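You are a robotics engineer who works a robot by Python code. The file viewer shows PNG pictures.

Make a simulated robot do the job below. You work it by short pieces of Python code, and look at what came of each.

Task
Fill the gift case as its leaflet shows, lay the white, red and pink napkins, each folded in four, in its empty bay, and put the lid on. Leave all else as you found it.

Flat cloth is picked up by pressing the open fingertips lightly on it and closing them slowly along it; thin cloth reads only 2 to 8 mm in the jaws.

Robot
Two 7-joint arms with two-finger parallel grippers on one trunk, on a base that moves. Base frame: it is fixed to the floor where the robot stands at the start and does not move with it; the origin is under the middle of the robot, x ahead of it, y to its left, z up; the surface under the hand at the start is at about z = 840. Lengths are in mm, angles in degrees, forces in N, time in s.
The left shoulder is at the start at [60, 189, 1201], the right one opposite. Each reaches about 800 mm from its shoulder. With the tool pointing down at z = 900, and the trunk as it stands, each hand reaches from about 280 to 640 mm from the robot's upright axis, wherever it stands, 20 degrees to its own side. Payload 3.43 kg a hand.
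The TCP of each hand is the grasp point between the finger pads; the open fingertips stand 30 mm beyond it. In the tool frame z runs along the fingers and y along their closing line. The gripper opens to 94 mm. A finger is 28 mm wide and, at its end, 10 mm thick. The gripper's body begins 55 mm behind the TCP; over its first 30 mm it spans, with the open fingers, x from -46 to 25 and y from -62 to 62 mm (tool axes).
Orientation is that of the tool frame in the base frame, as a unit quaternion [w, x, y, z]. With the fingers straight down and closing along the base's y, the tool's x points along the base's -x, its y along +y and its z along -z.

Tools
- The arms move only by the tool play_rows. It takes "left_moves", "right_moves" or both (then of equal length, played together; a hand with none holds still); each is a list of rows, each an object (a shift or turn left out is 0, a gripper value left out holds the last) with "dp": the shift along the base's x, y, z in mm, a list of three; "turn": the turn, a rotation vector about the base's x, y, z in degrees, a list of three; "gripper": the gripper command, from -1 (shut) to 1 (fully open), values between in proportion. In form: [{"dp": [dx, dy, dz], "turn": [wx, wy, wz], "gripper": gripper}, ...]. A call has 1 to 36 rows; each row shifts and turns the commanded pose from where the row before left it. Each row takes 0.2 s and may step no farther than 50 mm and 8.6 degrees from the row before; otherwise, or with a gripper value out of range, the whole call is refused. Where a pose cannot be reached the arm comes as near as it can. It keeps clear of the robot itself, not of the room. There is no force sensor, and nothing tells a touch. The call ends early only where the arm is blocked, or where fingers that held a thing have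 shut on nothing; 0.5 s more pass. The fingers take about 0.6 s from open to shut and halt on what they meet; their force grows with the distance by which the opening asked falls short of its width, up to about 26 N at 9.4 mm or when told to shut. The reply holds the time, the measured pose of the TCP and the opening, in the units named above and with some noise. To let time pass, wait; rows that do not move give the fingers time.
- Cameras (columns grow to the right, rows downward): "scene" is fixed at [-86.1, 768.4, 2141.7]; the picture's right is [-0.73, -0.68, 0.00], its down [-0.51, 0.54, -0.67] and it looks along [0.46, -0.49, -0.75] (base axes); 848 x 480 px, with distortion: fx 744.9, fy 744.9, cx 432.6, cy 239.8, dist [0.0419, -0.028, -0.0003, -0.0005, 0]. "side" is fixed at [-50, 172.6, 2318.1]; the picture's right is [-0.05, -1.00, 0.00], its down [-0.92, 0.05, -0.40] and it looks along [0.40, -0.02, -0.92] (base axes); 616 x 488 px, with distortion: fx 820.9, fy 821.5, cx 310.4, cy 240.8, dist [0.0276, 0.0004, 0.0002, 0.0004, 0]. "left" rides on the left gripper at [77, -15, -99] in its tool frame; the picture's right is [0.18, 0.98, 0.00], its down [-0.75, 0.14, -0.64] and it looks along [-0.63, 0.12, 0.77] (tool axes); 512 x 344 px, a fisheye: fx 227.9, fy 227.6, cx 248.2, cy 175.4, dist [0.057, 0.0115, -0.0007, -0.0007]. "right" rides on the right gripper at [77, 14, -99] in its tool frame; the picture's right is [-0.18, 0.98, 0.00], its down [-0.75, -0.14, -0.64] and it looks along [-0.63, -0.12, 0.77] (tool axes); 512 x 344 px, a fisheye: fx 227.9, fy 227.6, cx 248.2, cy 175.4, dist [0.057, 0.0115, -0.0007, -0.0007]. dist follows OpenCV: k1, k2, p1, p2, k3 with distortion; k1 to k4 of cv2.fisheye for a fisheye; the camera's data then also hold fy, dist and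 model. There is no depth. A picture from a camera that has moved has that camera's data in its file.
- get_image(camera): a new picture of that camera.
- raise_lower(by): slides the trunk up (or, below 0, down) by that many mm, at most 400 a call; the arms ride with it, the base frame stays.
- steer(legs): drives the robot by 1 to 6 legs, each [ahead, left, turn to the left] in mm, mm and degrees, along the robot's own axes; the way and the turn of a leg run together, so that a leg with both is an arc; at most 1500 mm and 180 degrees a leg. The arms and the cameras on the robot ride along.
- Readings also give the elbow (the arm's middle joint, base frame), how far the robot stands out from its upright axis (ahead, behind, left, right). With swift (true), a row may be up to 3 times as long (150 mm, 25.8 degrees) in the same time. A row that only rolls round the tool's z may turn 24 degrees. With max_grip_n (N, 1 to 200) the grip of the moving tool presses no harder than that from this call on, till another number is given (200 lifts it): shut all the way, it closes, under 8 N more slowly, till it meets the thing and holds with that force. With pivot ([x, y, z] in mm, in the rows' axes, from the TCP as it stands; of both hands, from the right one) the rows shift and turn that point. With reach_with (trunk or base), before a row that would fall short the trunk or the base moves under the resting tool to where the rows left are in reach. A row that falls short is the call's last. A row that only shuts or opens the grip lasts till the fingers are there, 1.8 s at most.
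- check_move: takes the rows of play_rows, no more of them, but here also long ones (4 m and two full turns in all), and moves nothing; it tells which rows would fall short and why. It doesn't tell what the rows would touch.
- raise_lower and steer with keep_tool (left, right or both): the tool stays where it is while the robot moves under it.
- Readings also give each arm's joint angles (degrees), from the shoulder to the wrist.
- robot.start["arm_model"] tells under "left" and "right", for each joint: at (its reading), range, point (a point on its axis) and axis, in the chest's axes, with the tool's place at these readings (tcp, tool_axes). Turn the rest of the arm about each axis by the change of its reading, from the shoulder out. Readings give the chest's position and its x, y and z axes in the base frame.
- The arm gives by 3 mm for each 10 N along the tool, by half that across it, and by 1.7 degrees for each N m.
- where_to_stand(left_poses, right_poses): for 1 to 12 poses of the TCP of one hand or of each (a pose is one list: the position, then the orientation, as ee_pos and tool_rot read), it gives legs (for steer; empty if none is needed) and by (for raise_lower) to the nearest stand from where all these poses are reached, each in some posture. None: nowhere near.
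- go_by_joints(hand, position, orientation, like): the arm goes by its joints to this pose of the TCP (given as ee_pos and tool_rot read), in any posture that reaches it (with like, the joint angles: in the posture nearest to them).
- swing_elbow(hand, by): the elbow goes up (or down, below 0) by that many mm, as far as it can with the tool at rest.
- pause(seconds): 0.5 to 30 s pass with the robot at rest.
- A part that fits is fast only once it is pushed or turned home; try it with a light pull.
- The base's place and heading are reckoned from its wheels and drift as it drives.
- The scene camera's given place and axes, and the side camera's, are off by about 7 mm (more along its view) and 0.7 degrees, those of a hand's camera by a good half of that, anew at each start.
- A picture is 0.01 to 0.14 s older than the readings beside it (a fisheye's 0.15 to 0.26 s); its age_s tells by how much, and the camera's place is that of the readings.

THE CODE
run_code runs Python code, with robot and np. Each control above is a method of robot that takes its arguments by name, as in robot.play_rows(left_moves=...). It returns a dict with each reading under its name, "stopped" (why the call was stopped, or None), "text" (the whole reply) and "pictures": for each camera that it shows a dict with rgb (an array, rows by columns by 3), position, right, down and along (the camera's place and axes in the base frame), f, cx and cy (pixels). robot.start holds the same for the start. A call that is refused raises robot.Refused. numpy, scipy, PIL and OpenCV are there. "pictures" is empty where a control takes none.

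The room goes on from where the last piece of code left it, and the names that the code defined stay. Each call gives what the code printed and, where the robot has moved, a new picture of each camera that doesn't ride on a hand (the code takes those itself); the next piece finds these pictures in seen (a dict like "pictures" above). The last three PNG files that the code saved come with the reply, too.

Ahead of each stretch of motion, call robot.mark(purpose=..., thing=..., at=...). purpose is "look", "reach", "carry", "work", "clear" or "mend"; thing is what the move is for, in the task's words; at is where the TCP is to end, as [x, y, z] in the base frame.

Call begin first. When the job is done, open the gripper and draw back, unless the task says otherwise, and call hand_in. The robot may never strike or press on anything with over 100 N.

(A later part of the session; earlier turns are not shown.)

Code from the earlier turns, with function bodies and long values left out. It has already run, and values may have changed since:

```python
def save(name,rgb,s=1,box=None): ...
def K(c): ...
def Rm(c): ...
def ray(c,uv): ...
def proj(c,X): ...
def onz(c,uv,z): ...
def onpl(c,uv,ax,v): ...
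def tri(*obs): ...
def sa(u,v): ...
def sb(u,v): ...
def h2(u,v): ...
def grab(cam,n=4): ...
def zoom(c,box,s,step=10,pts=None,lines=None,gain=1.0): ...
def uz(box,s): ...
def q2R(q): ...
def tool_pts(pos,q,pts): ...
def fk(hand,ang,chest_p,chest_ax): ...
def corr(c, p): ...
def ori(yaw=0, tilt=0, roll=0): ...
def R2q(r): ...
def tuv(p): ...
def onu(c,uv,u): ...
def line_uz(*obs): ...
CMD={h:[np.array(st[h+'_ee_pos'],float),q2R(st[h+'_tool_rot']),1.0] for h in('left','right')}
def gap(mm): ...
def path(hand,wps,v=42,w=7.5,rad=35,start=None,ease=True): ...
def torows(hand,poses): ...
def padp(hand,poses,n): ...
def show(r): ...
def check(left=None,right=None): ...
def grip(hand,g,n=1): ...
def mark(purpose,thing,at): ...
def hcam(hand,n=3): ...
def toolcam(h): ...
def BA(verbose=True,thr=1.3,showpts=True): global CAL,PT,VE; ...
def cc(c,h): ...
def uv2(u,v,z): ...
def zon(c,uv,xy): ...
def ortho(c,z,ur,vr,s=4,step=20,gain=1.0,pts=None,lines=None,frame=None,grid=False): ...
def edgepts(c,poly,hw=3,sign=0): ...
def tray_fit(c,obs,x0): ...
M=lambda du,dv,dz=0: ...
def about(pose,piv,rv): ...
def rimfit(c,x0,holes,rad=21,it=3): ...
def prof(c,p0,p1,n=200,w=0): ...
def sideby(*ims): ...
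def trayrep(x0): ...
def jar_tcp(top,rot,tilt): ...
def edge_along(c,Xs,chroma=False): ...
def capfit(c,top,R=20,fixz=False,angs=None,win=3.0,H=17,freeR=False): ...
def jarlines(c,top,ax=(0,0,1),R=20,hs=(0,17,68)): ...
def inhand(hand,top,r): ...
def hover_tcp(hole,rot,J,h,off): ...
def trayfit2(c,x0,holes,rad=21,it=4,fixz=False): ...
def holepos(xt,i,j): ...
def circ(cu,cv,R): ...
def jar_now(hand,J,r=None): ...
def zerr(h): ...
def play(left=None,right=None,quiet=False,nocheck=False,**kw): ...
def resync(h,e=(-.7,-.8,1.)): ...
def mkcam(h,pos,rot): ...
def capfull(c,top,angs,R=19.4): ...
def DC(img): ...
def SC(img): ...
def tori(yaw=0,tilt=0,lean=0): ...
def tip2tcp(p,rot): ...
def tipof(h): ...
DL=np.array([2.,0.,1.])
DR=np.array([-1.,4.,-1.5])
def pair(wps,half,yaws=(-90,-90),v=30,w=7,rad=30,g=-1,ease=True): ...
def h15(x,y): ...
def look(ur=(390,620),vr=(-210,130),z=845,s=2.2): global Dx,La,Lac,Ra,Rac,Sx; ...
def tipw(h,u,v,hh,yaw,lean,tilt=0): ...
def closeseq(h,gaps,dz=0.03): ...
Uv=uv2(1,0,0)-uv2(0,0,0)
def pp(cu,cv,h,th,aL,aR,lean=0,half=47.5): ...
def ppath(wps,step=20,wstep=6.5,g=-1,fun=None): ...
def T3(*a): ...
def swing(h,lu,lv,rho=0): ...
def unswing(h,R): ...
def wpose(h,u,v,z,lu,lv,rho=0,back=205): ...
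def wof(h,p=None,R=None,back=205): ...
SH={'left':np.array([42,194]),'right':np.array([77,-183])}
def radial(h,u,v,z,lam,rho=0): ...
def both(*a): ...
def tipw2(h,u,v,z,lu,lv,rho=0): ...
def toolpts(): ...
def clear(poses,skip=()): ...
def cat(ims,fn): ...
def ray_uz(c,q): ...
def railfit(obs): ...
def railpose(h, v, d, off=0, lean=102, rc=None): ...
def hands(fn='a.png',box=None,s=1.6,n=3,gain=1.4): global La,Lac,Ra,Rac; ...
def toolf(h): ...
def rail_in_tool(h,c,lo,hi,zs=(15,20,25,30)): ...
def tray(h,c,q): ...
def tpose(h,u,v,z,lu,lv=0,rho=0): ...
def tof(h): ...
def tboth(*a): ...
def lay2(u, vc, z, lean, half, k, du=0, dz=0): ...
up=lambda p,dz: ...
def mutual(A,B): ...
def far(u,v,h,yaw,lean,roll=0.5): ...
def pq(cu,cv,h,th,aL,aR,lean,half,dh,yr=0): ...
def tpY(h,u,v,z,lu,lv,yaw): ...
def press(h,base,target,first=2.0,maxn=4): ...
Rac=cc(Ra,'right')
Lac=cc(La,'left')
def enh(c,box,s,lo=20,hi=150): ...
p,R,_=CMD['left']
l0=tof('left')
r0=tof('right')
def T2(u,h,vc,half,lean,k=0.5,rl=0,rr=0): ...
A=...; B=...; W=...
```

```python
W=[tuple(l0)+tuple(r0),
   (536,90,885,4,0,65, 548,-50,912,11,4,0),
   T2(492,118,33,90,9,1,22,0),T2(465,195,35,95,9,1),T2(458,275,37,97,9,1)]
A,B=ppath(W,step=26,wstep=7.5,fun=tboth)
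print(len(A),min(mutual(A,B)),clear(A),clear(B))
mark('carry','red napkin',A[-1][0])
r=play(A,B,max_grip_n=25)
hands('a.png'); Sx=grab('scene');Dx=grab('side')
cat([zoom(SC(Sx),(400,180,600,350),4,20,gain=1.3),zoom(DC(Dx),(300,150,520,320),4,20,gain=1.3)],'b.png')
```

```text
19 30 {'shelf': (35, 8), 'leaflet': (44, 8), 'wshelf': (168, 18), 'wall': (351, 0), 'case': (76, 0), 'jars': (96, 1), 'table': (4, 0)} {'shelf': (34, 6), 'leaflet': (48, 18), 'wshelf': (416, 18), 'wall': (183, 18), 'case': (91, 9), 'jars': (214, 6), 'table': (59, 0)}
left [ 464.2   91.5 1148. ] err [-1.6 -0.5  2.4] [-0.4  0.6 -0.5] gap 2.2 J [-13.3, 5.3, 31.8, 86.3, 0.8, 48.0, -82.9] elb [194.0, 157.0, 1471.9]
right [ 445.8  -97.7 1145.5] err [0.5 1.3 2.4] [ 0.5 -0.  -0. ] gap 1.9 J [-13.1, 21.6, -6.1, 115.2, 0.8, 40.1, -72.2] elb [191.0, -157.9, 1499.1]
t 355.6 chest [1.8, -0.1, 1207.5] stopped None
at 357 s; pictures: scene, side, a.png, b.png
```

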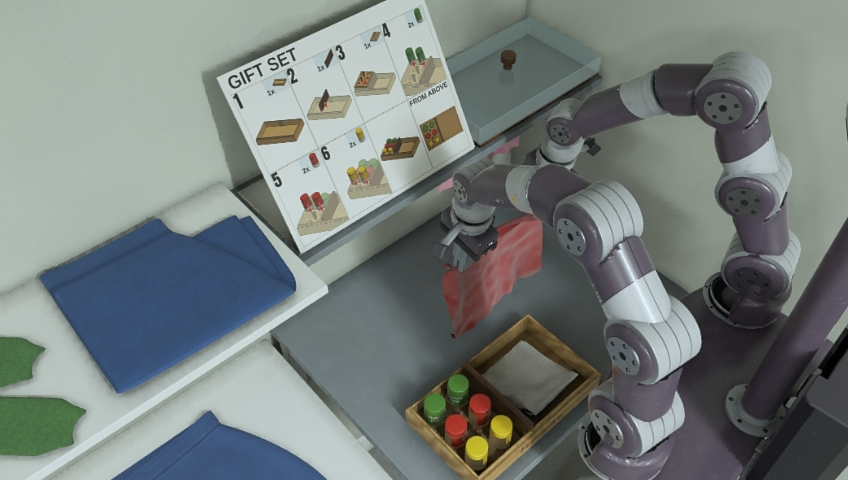

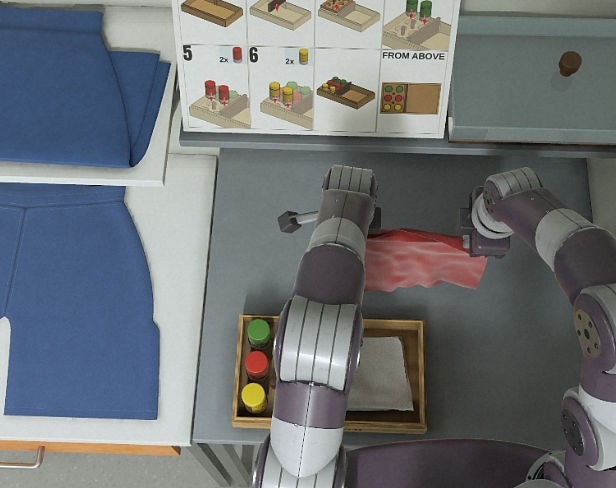

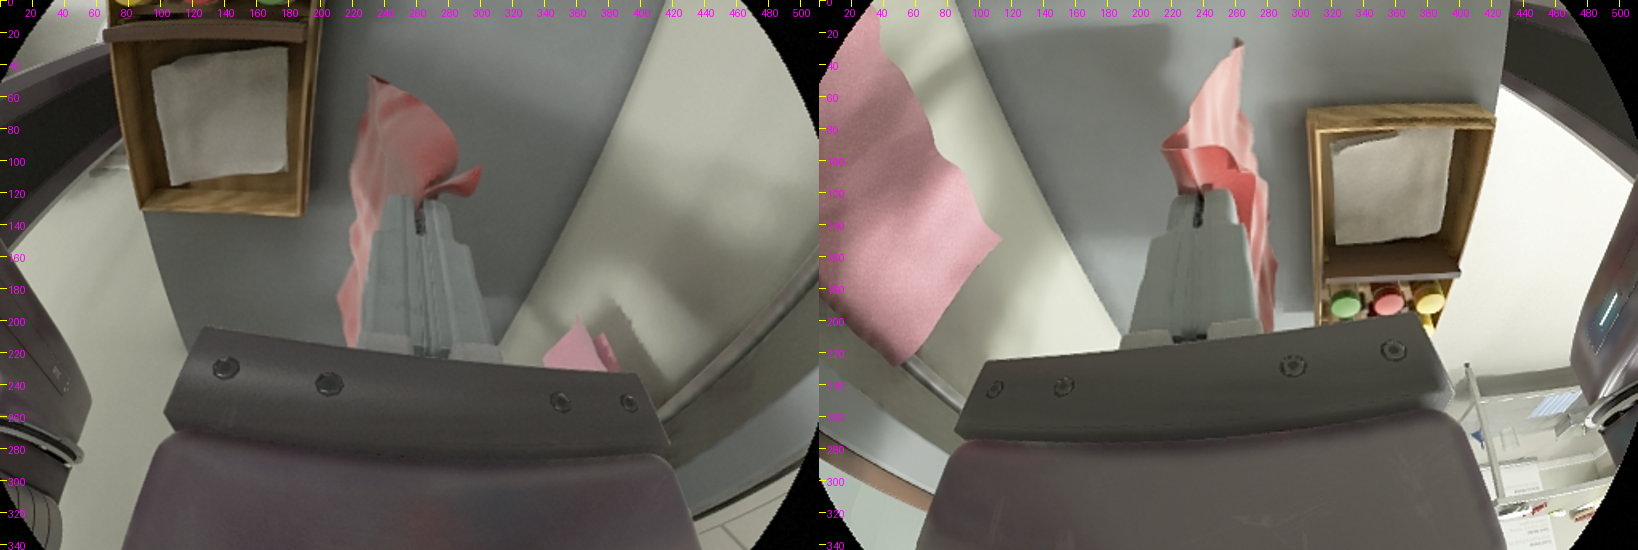

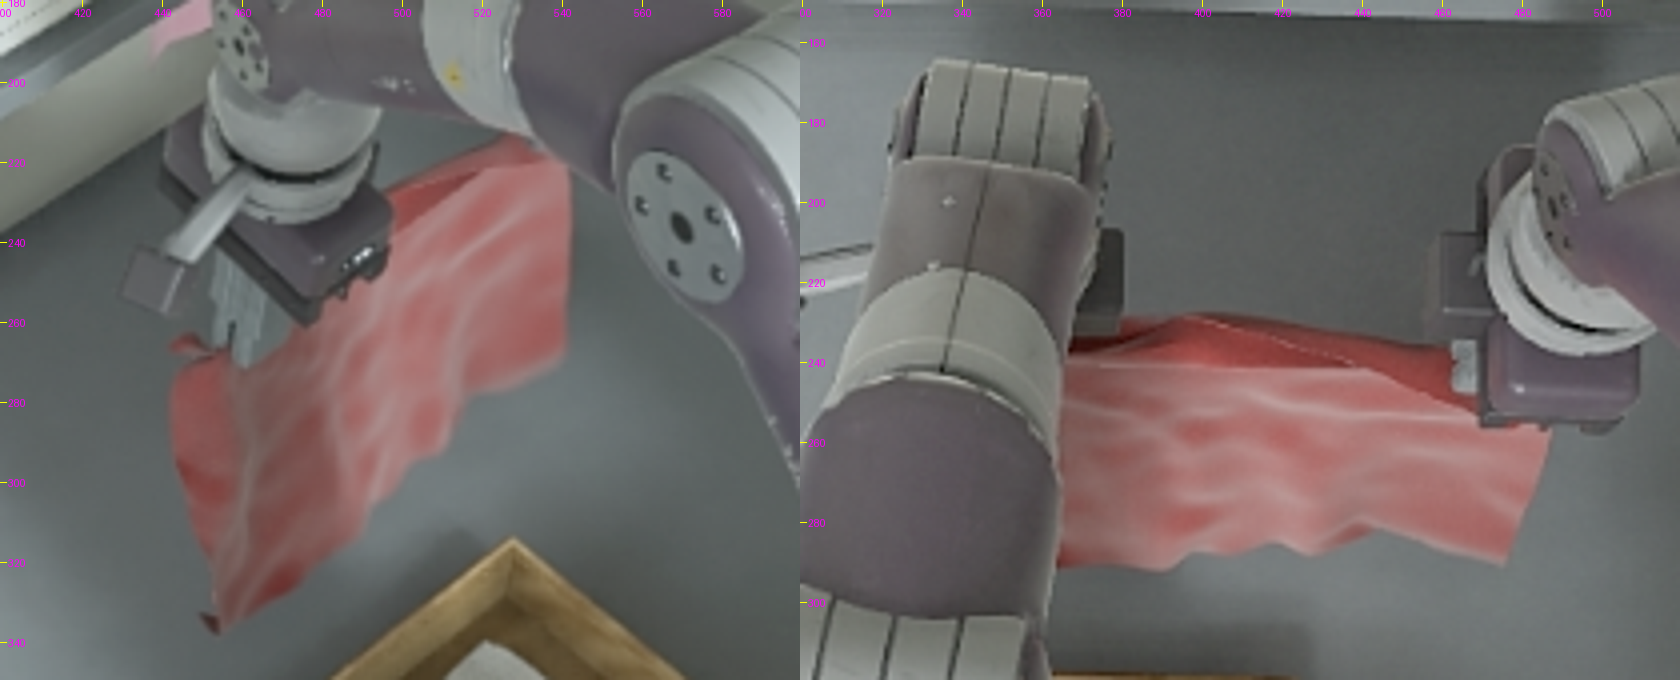

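```python
cat([zoom(Lac,(190,30,330,140),5.5,10,gain=1.3),zoom(Rac,(190,10,330,140),5,10,gain=1.1)],'a.png')
for nm,obs in dict(BL=[(Lac,(230,46)),(SC(Sx),(453.5,337.5))],BR=[(Rac,(265,26)),(SC(Sx),(540.5,268)),(DC(Dx),(476,290))],
                   TL=[(Lac,(300,104)),(SC(Sx),(441.5,266.5))]).items():
    X,e=tri(*obs); print(nm,np.round(tuv(X),1),np.round(e,1))
print(tof('left'),tof('right'))
for px in [(365,291),(391,292),(398,287),(420,284),(427,288),(441,282),(476,290)]:
    print(px,np.round(tuv(onz(DC(Dx),px,872)),1))
```

```text
BL [455.6 151.8 899.9] [1.5 1.5]
BR [450.8 -96.6 922.1] [2.3 0.6 2.9]
TL [ 495.6  150.  1085.3] [0.3 0.3]
[ 460.   134.  1116.     8.9   -1.3    0. ] [ 457.   -56.  1113.5    8.5    2.9    0. ]
(365, 291) [459.6  96.7 872. ]
(391, 292) [459.   48.6 872. ]
(398, 287) [469.3  35.5 872. ]
(420, 284) [476.4  -5.4 872. ]
(427, 288) [468.9 -18.2 872. ]
(441, 282) [481.6 -44.4 872. ]
(476, 290) [ 467.7 -108.5  872. ]
at 357 s; pictures: a.png
```

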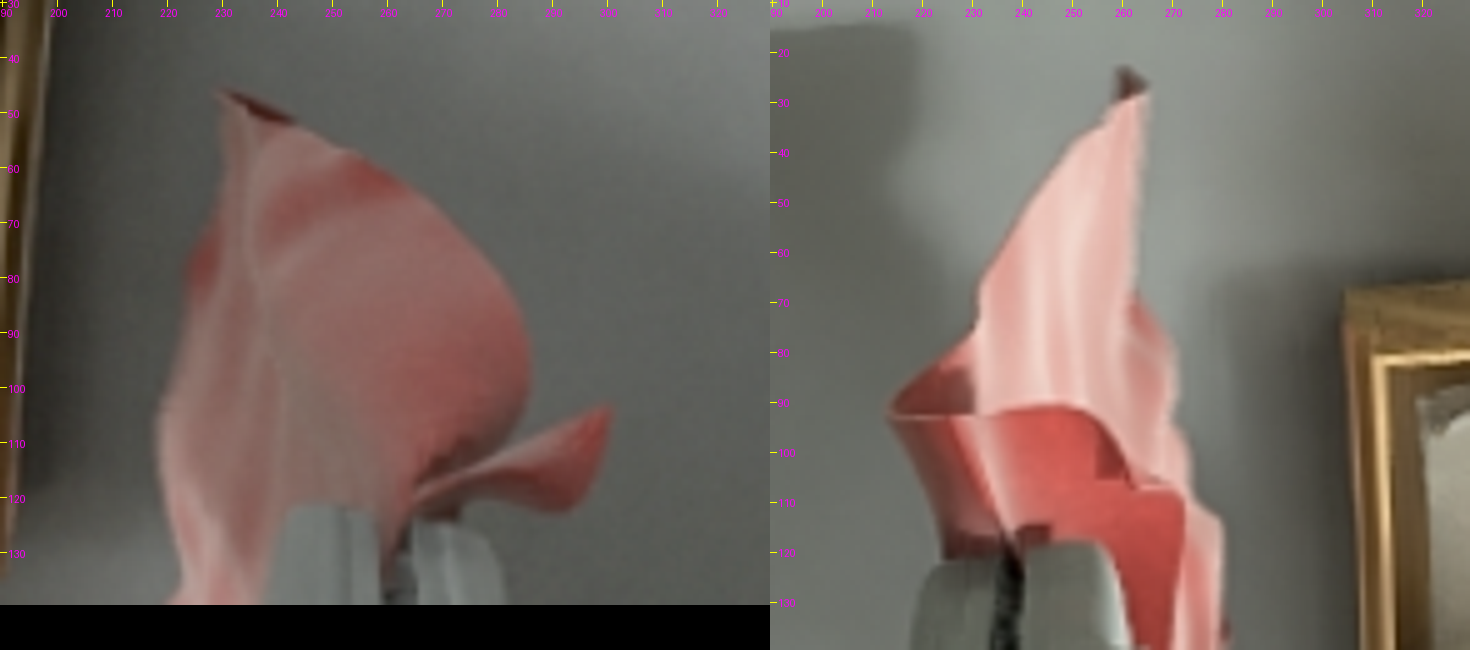

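```python
Sx=grab('scene',8);Dx=grab('side',8)
cat([zoom(SC(Sx),(430,200,560,350),6,10,gain=1.2),zoom(DC(Dx),(355,215,495,305),6,10,gain=1.2)],'b.png')
# back-project on the plane u=456
def onU(c,px,u):
    o,d=ray(c,px); t=(u-o@Uv)/(d@Uv); return tuv(o+t*d)
for px in [(453.5,337.5),(470,327),(488,312),(497,297),(508,292),(515,279),(528,276),(540.5,268),(542,222)]:
    print(px,np.round(onU(SC(Sx),px,456),1))
```

```text
(453.5, 337.5) [456.  153.5 900.8]
(470, 327) [456.  107.1 893. ]
(488, 312) [456.   55.4 897.4]
(497, 297) [456.   31.3 927.1]
(508, 292) [456.   -2.4 914.8]
(515, 279) [456.  -20.5 942.9]
(528, 276) [456.  -63.  917.6]
(540.5, 268) [ 456.  -103.   911.9]
(542, 222) [ 456.   -84.  1069.6]
at 357 s; pictures: b.png
```

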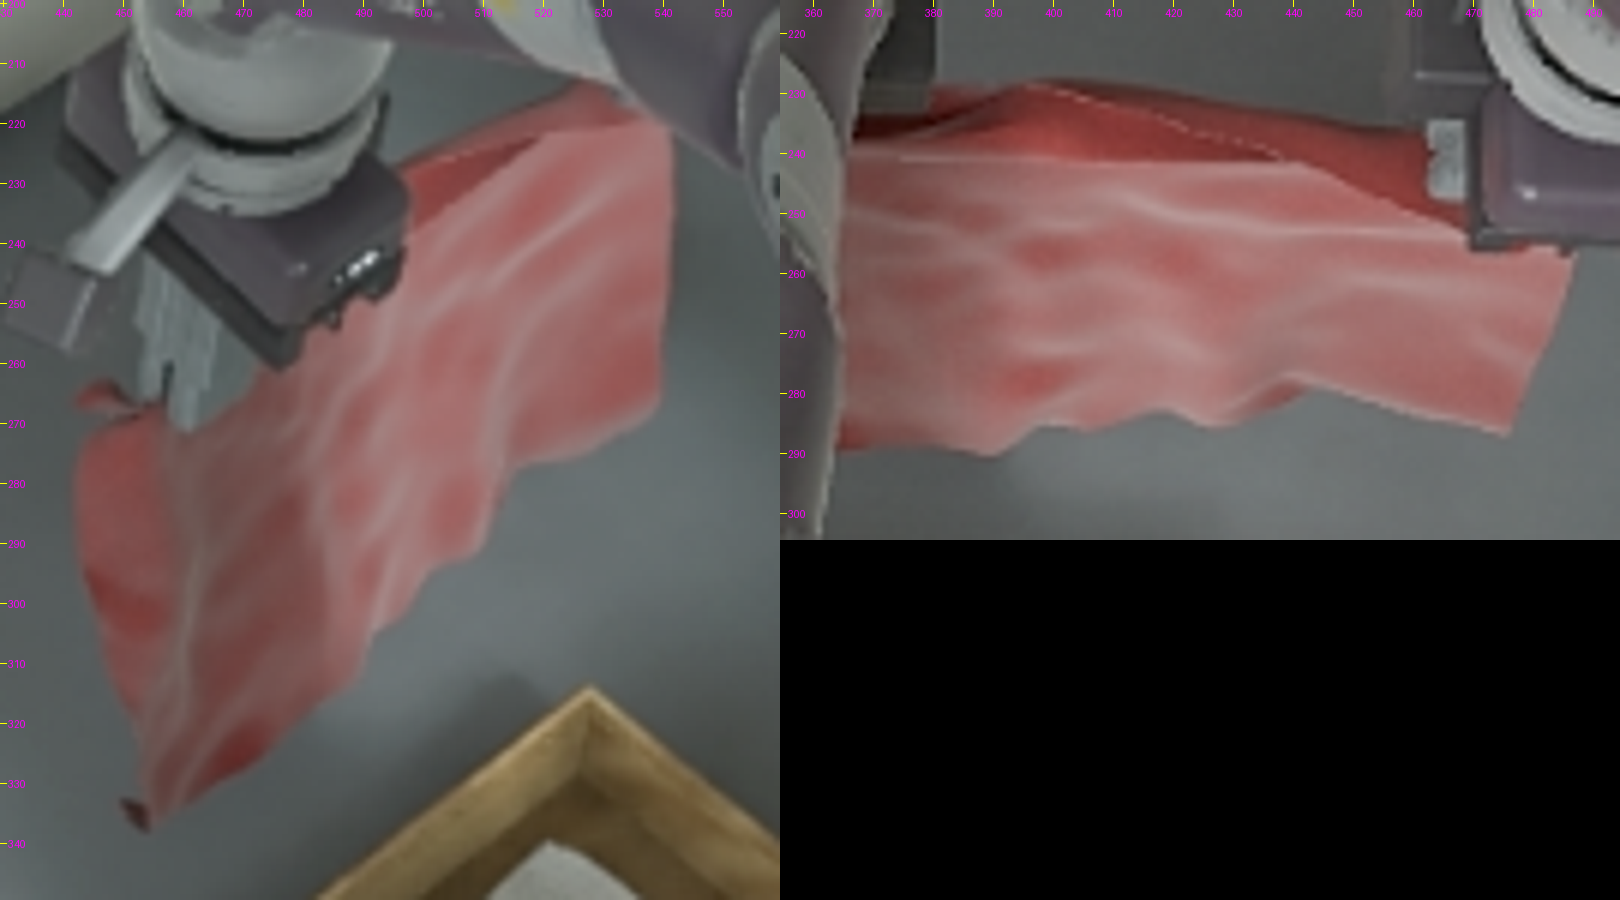

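```python
def T3_(u,h,vc,half,lean,du=0,dz=0,k=1):
    o=list(T2(u,h,vc,half,lean,k)); o[6]+=du; o[8]+=dz; return tuple(o)
l0=tof('left'); r0=tof('right')
W=[tuple(l0)+tuple(r0),
   T3_(444,222,40,98,8,0,-10),T3_(492,184,42,99,16,-5,-8),T3_(552,128,42,100,24,-9,-4),T3_(605,76,42,100,24,-12,0),T3_(655,24,42,100,24,-12,0)]
A,B=ppath(W,step=18,wstep=5,fun=tboth)
print(len(A),check(A,B)[:200]); print(min(mutual(A,B)),clear(A),clear(B))
print([np.round(wof('right',b[0],b[1])).tolist() for b in B[::3]])
```

```text
23 every row is in reach
104 {'shelf': (35, 15), 'leaflet': (45, 15), 'wshelf': (166, 2), 'wall': (430, 0), 'case': (131, 15), 'jars': (127, 14), 'table': (16, 22)} {'shelf': (45, 16), 'leaflet': (52, 0), 'wshelf': (416, 1), 'wall': (176, 12), 'case': (122, 16), 'jars': (227, 15), 'table': (13, 22)}
[[420.0, -67.0, 1339.0, 8.0, 3.0, 0.0], [412.0, -65.0, 1292.0, 8.0, 3.0, 0.0], [418.0, -69.0, 1256.0, 12.0, 4.0, 0.0], [430.0, -75.0, 1219.0, 19.0, 5.0, 0.0], [447.0, -79.0, 1180.0, 23.0, 6.0, -0.0], [479.0, -78.0, 1149.0, 23.0, 6.0, 0.0], [512.0, -76.0, 1116.0, 23.0, 6.0, -0.0], [545.0, -75.0, 1081.0, 23.0, 5.0, 0.0]]
at 357 s; pictures: scene, side
```

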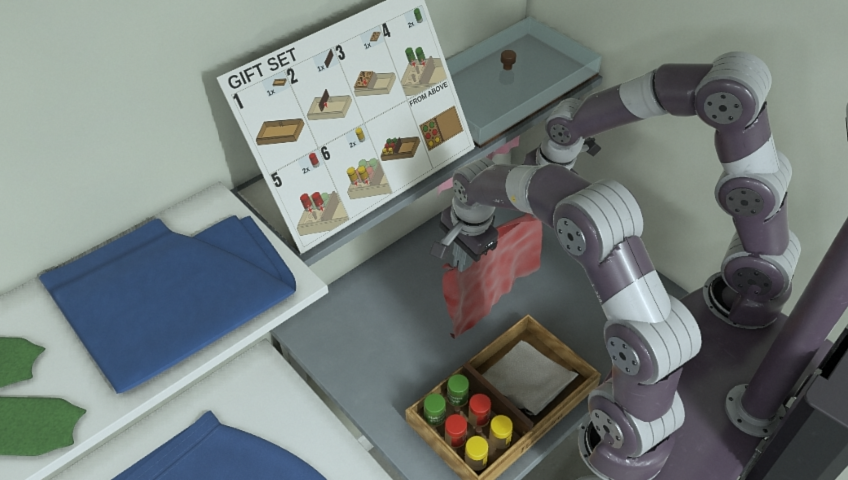

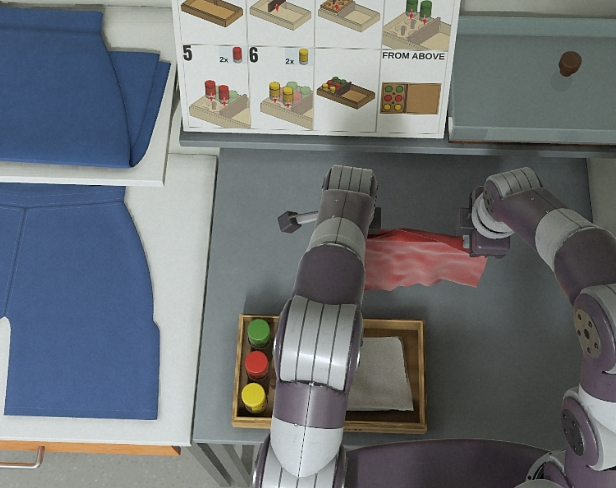

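```python
mark('work','red napkin',A[-1][0])
r=play(A,B,max_grip_n=25)
hands('a.png'); Sx=grab('scene');Dx=grab('side')
sideby(ortho(DC(Dx),843,(400,720),(-140,220),2.2,20,gain=1.2),ortho(SC(Sx),843,(400,720),(-140,220),2.2,20,gain=1.2)).save('b.png')
```

```text
left [654.1  83.1 894.9] err [-1.2  0.2  2.5] [-0.2  0.3 -0.4] gap 2.2 J [-10.0, 61.0, 27.8, 44.9, 1.0, 22.4, -86.5] elb [353.9, 136.9, 1245.9]
right [ 622.5 -114.8  891.9] err [ 0.3 -0.2  2. ] [0.2 0.4 0. ] gap 0.6 J [-7.4, 66.8, 1.5, 78.8, 1.6, 9.1, -78.8] elb [364.1, -149.0, 1290.0]
t 362.1 chest [3.5, -0.1, 1200.5] stopped stopped in row 23 (right hand): the held thing left the tool; the commanded pose is now the measured one
time_s: 362.1
left_ee_pos: [654.1, 83.1, 894.9]
left_tool_rot: [0.165, 0.725, 0.657, 0.123]
left_finger_gap: 2.2
left_joint angles: [-10.0, 61.0, 27.8, 44.9, 1.0, 22.4, -86.5]
left_elbow: [353.9, 136.9, 1245.9]
right_ee_pos: [622.5, -114.8, 891.9]
right_tool_rot: [0.169, -0.659, 0.723, -0.116]
right_finger_gap: 0.6
right_joint angles: [-7.4, 66.8, 1.5, 78.8, 1.6, 9.1, -78.8]
right_elbow: [364.1, -149.0, 1290.0]
left joints allow a turn about the tool's z of: [80.0, -260.0]
right joints allow a turn about the tool's z of: [250.0, -90.0]
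trunk travel left (down, up): [-773.0, 217.0]
robot x, y, 
Traceback (most recent call last):
  File "code178", line 3, in <module>
    r=play(A,B,max_grip_n=25)
  File "code51", line 8, in play
    r=_play(left,right,quiet,**kw)
  File "code10", line 57, in play
    raise RuntimeError('stopped: '+str(r['stopped']))
RuntimeError: stopped: stopped in row 23 (right hand): the held thing left the tool; the commanded pose is now the measured one
at 362 s; pictures: scene, side
```

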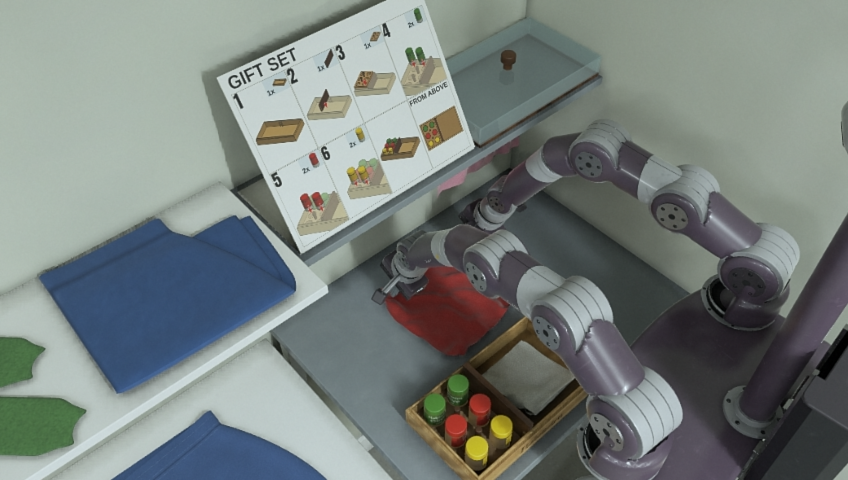

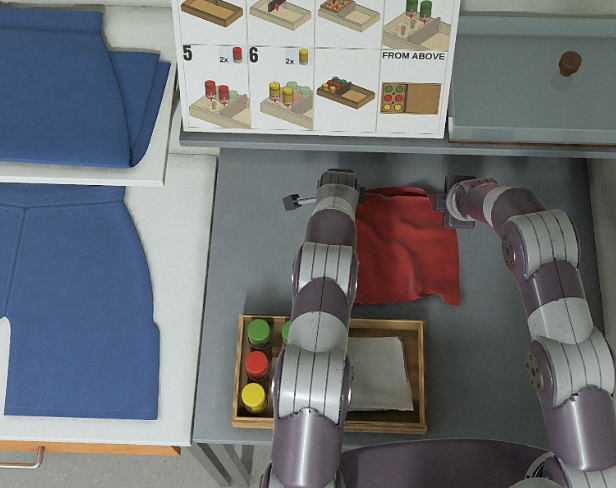

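```python
print(CMD['left'][0],CMD['right'][0])
hands('a.png'); Sx=grab('scene');Dx=grab('side')
sideby(ortho(DC(Dx),843,(400,720),(-140,220),2.2,20,gain=1.2),ortho(SC(Sx),843,(400,720),(-140,220),2.2,20,gain=1.2)).save('b.png')
```

```text
[654.1  83.1 894.9] [ 622.5 -114.8  891.9]
at 363 s; pictures: a.png, b.png
```

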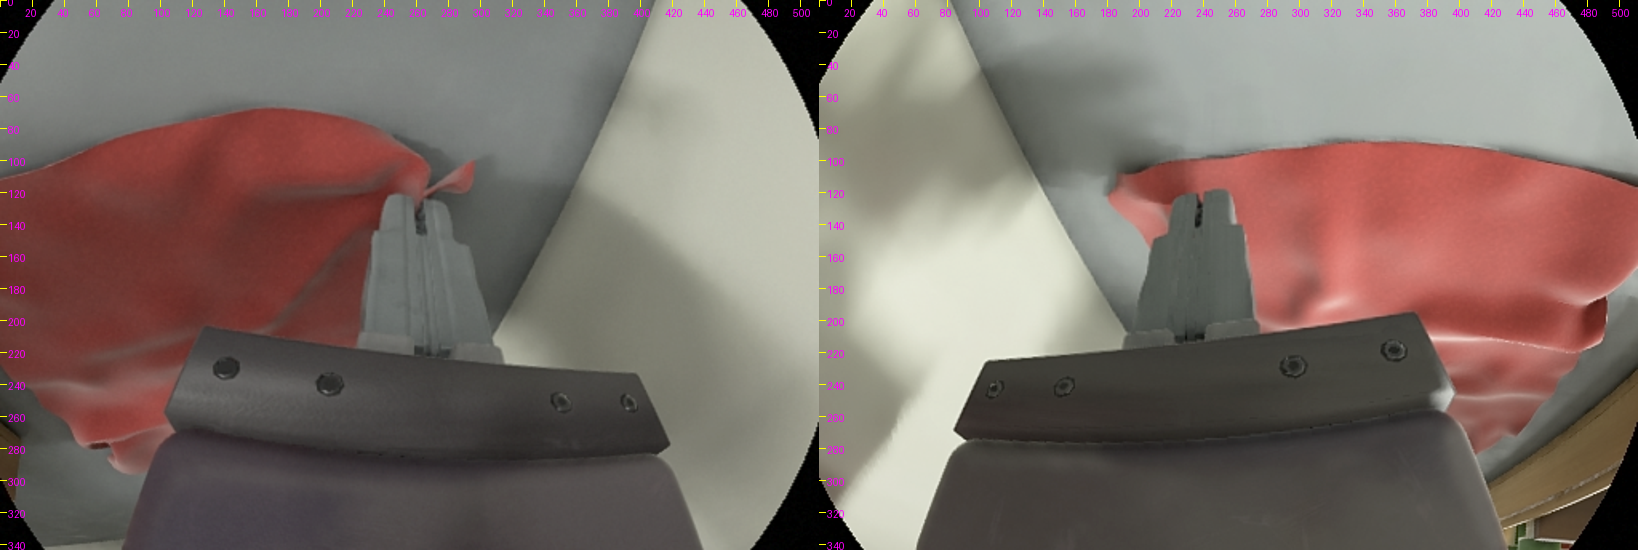

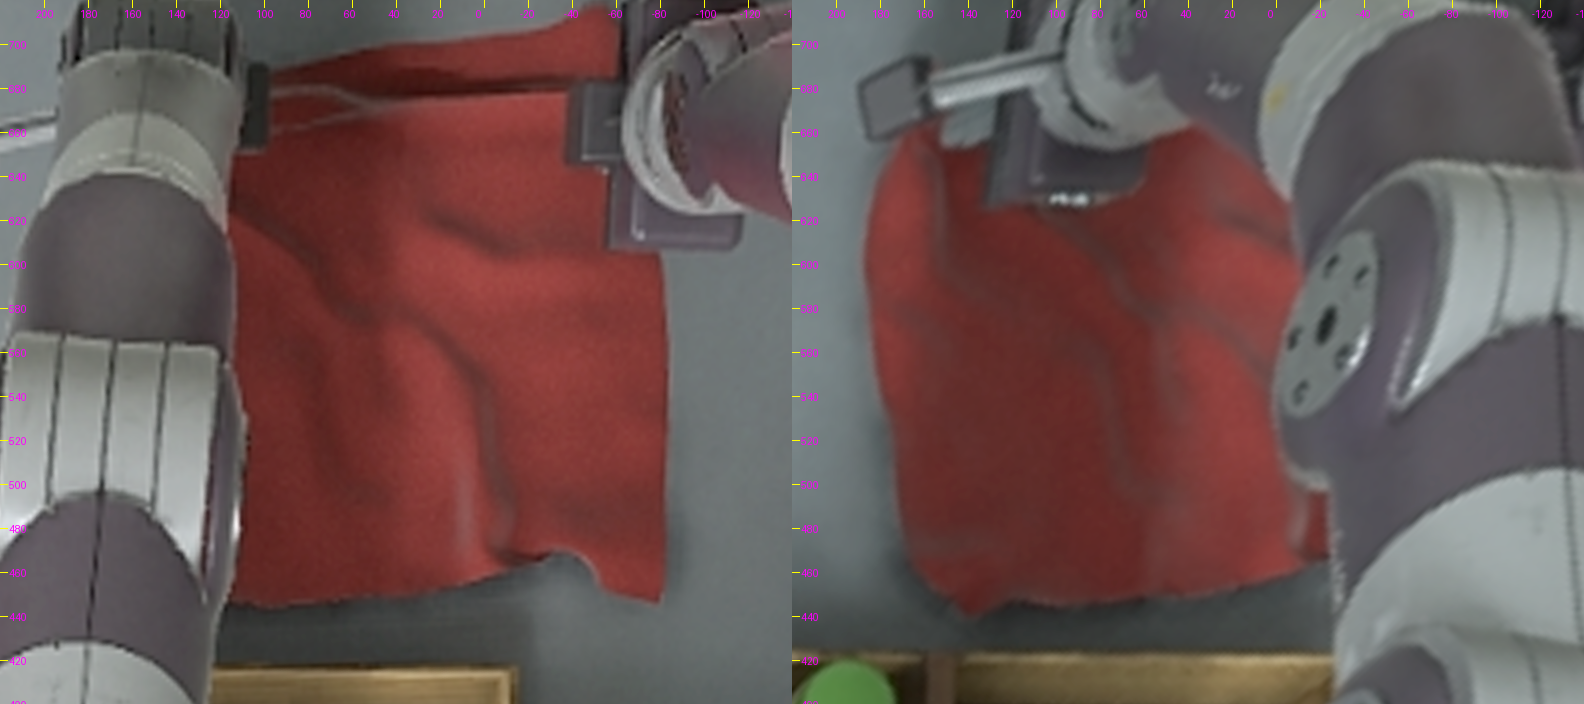

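```python
Sx=grab('scene',8);Dx=grab('side',8)
cat([zoom(SC(Sx),(415,310,505,370),9,10,gain=1.6),zoom(DC(Dx),(390,270,470,320),10,10,gain=1.6)],'b.png')
cat([zoom(Lac,(0,90,130,310),3.5,20,gain=1.6),zoom(Rac,(390,90,512,310),3.5,20,gain=1.2)],'a.png')
```

```text
at 363 s; pictures: b.png, a.png
```

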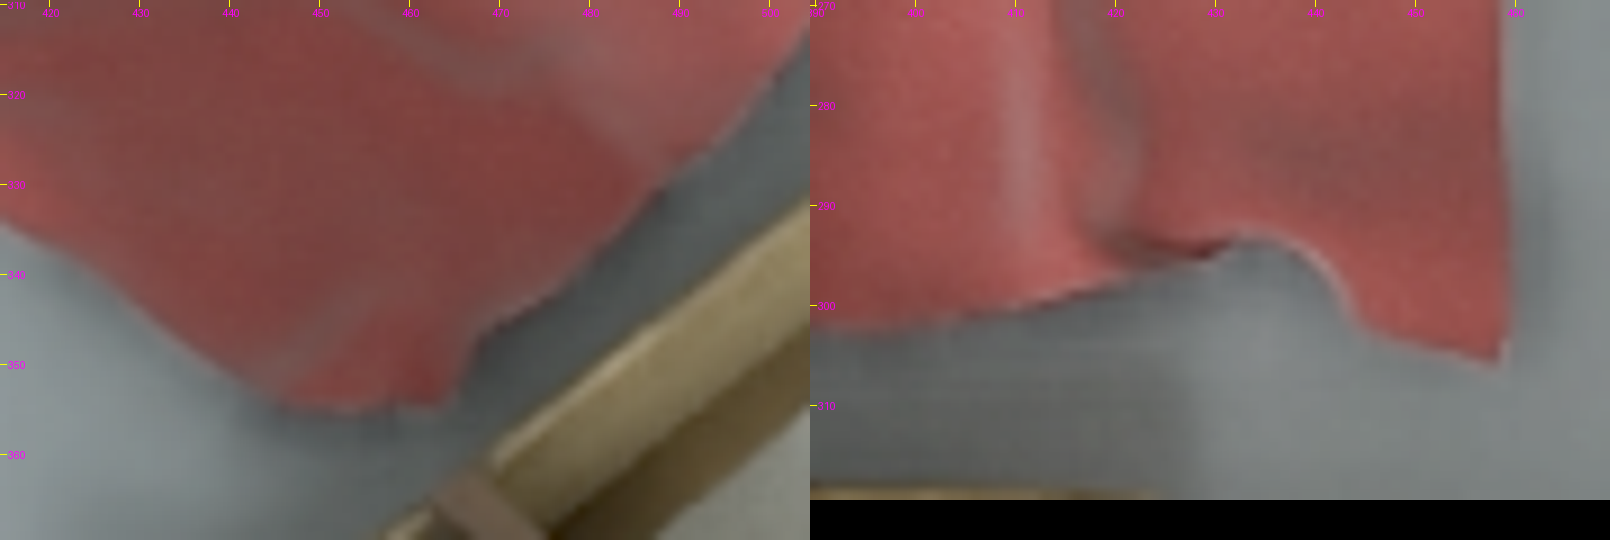

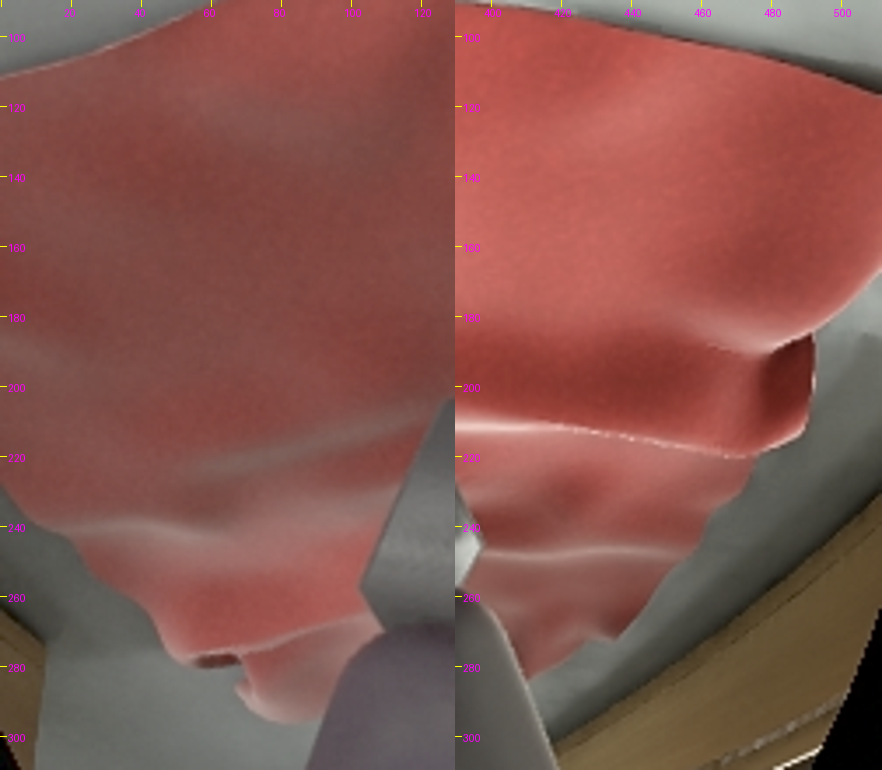

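```python
l0=tof('left'); r0=tof('right'); print(l0,r0)
W=[tuple(l0)+tuple(r0),
   (675,141,865,28,-3,0, 600,-54,900,20,4.5,0),
   (690,140,863,32,-3.5,0, 530,-54,900,9,2.5,0),
   (697,139,861,34,-3.5,0, 482,-54,885,1,0.3,0)]
A,B=ppath(W,step=26,wstep=6,fun=tboth)
B=[(b[0],b[1],gap(min(30,8*i))) for i,b in enumerate(B)]
print(len(A),check(A,B)[:200]); print(min(mutual(A,B)),clear(A),clear(B))
mark('work','red napkin',A[-1][0])
r=play(A,B,max_grip_n=25)
hands('a.png'); Sx=grab('scene');Dx=grab('side')
sideby(ortho(DC(Dx),843,(400,740),(-140,220),2.2,20,gain=1.2),ortho(SC(Sx),843,(400,740),(-140,220),2.2,20,gain=1.2)).save('b.png')
```

```text
[655.7 141.9 867.4  23.6  -2.4  -0.3] [642.2 -54.1 864.4  23.    5.4  -0. ]
9 every row is in reach
115 {'shelf': (91, 0), 'leaflet': (106, 0), 'wshelf': (237, 0), 'wall': (438, 8), 'case': (157, 0), 'jars': (164, 0), 'table': (8, 8)} {'shelf': (51, 5), 'leaflet': (77, 5), 'wshelf': (416, 8), 'wall': (178, 0), 'case': (61, 8), 'jars': (196, 8), 'table': (22, 0)}
left [690.2  77.5 886.4] err [-0.1  0.2  0.6] [0.1 0.1 0.1] gap 2.2 J [-9.9, 66.7, 27.1, 39.6, 2.6, 12.3, -87.8] elb [357.0, 137.1, 1217.9]
right [474.4 -98.  914.8] err [-0.   0.4 -0.2] [-0.1  0.   0. ] gap 29.9 J [-12.5, 51.3, 6.6, 98.2, -0.3, 22.8, -71.9] elb [330.1, -129.0, 1355.0]
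t 364.7 chest [3.2, 0.0, 1200.5] stopped None
at 365 s; pictures: scene, side, a.png, b.png
```

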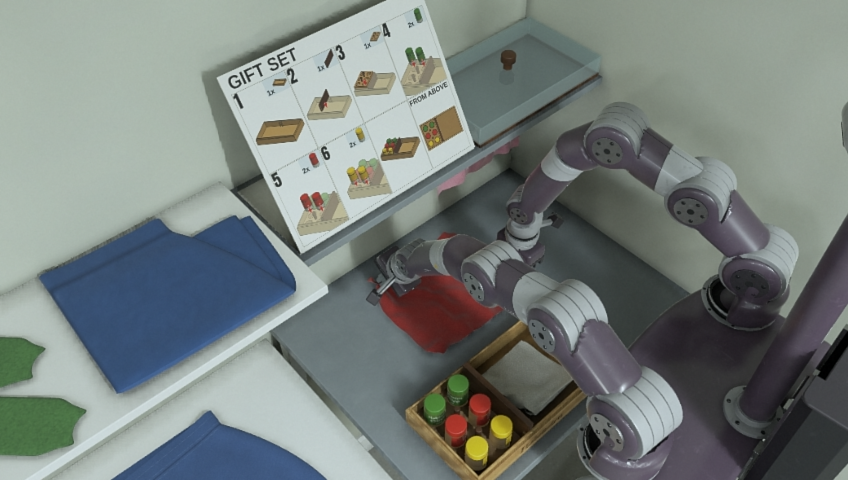

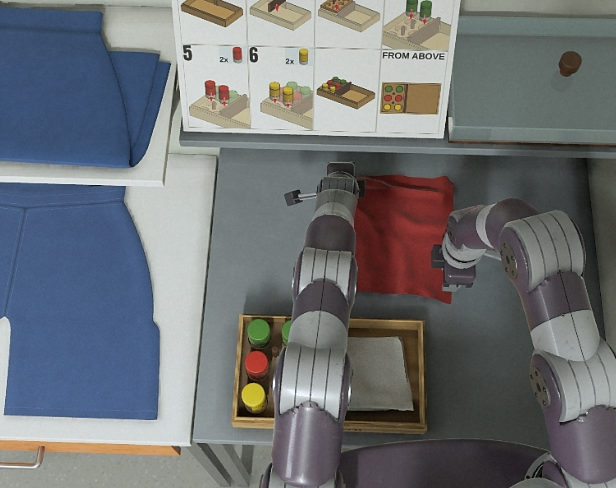

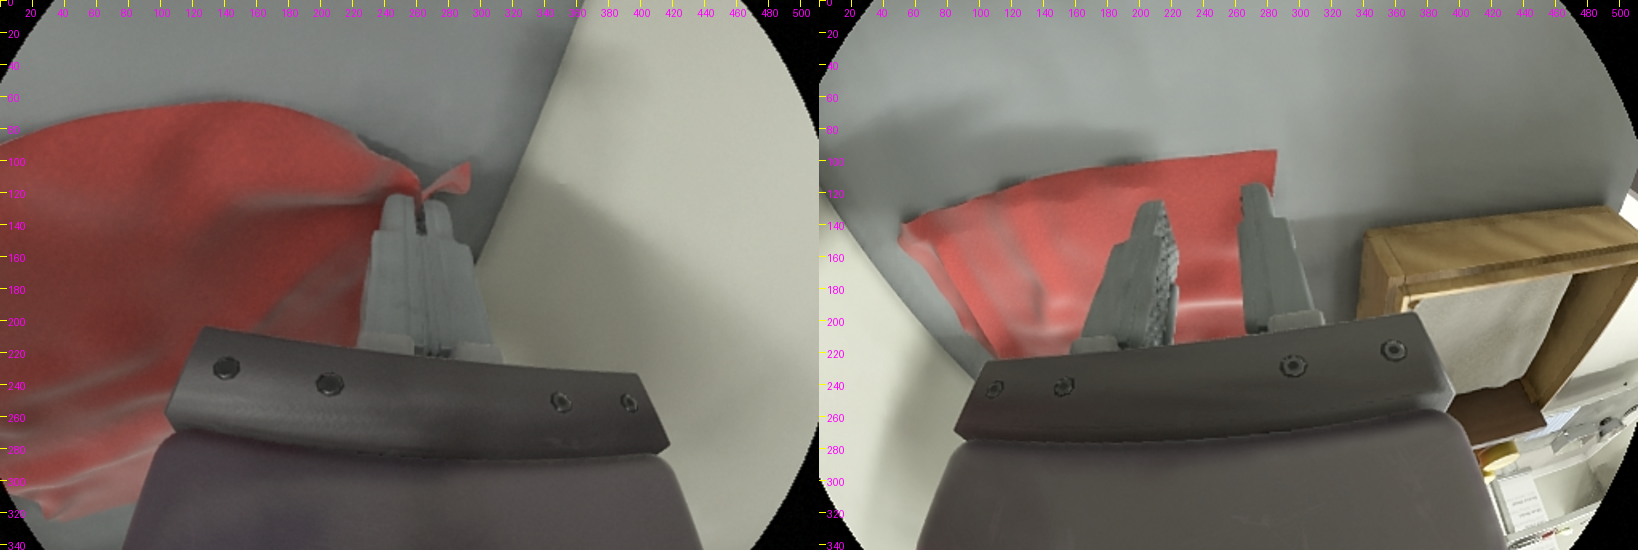

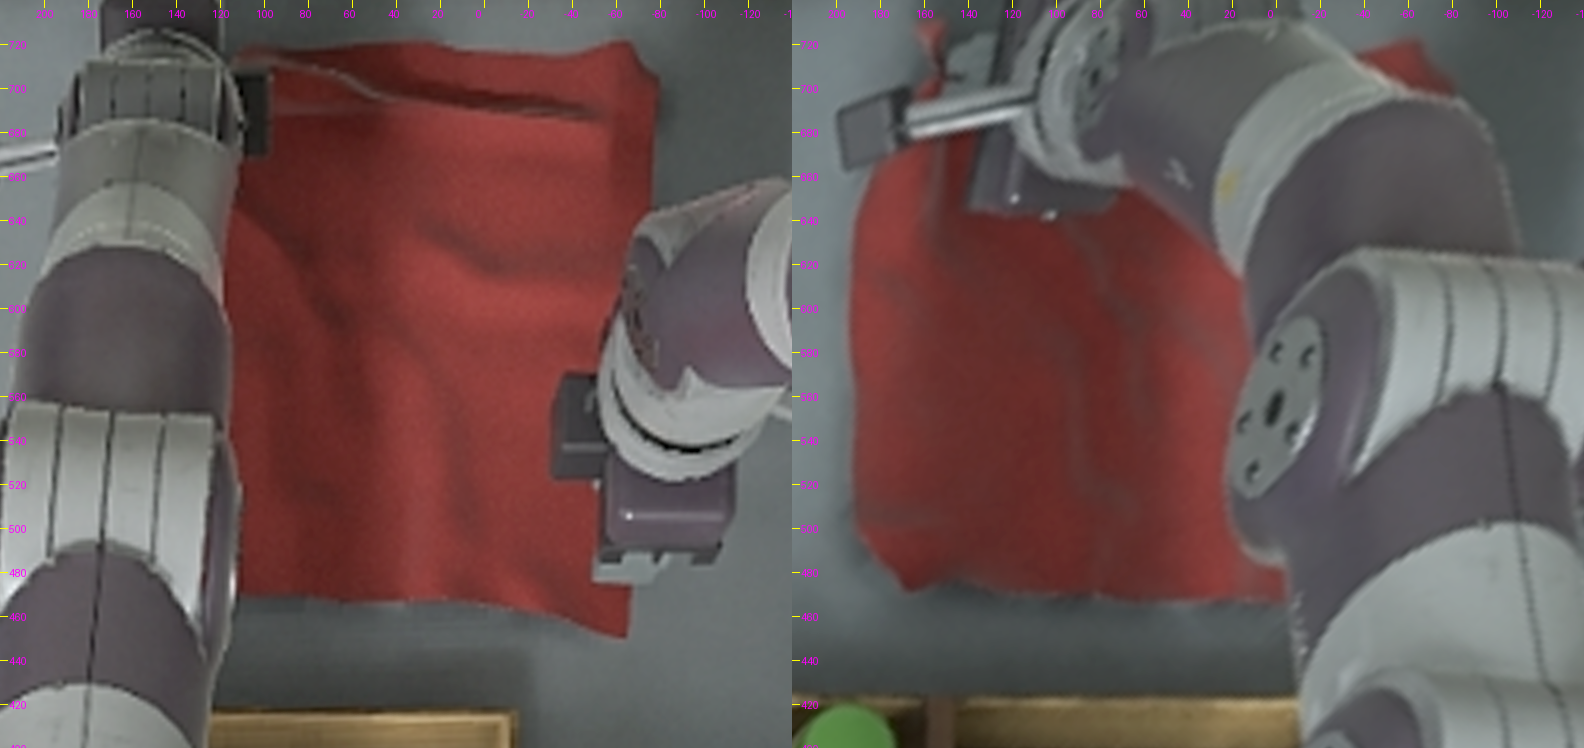

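```python
l0=tof('left')
W=[tuple(l0)+tuple(tof('right')),
   (676,143,900,30,-3,0)+tuple(tof('right')),
   (590,155,905,16,-1.2,0)+tuple(tof('right')),
   (500,164,890,1,0,0)+tuple(tof('right'))]
A,B=ppath(W,step=32,wstep=7,g=gap(30),fun=tboth)
A=[(CMD['left'][0]+np.array([0,0,1.5]),CMD['left'][1],gap(30)),(CMD['left'][0]+np.array([0,0,3]),CMD['left'][1],gap(30))]+A
print(len(A),check(A,None)[:200]); print(min(mutual(A,B)),clear(A))
mark('reach','red napkin near left corner',A[-1][0])
r=play(A,None,max_grip_n=25)
hands('a.png'); Sx=grab('scene');Dx=grab('side')
cat([ortho(Lac,843,(430,590),(80,240),5,10,gain=1.6),ortho(Rac,843,(420,580),(-110,50),5,10,gain=1.2)],'b.png')
```

```text
11 every row is in reach
112 {'shelf': (45, 7), 'leaflet': (60, 7), 'wshelf': (203, 8), 'wall': (438, 1), 'case': (71, 10), 'jars': (74, 10), 'table': (9, 0)}
left [512.4 116.9 919.5] err [-0.1 -0.3 -0.5] [ 0.   0.  -0.1] gap 30.2 J [-9.1, 40.4, 36.2, 67.5, -0.1, 34.8, -86.2] elb [322.0, 147.0, 1325.0]
right [474.6 -97.9 914.8] err [ 0.2  0.5 -0.2] [-0.1  0.   0. ] gap 29.9 J [-12.4, 51.4, 6.5, 98.1, -0.2, 22.9, -72.1] elb [331.0, -129.0, 1355.0]
t 367.9 chest [2.8, 0.1, 1200.4] stopped None
at 368 s; pictures: scene, side, a.png, b.png
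```

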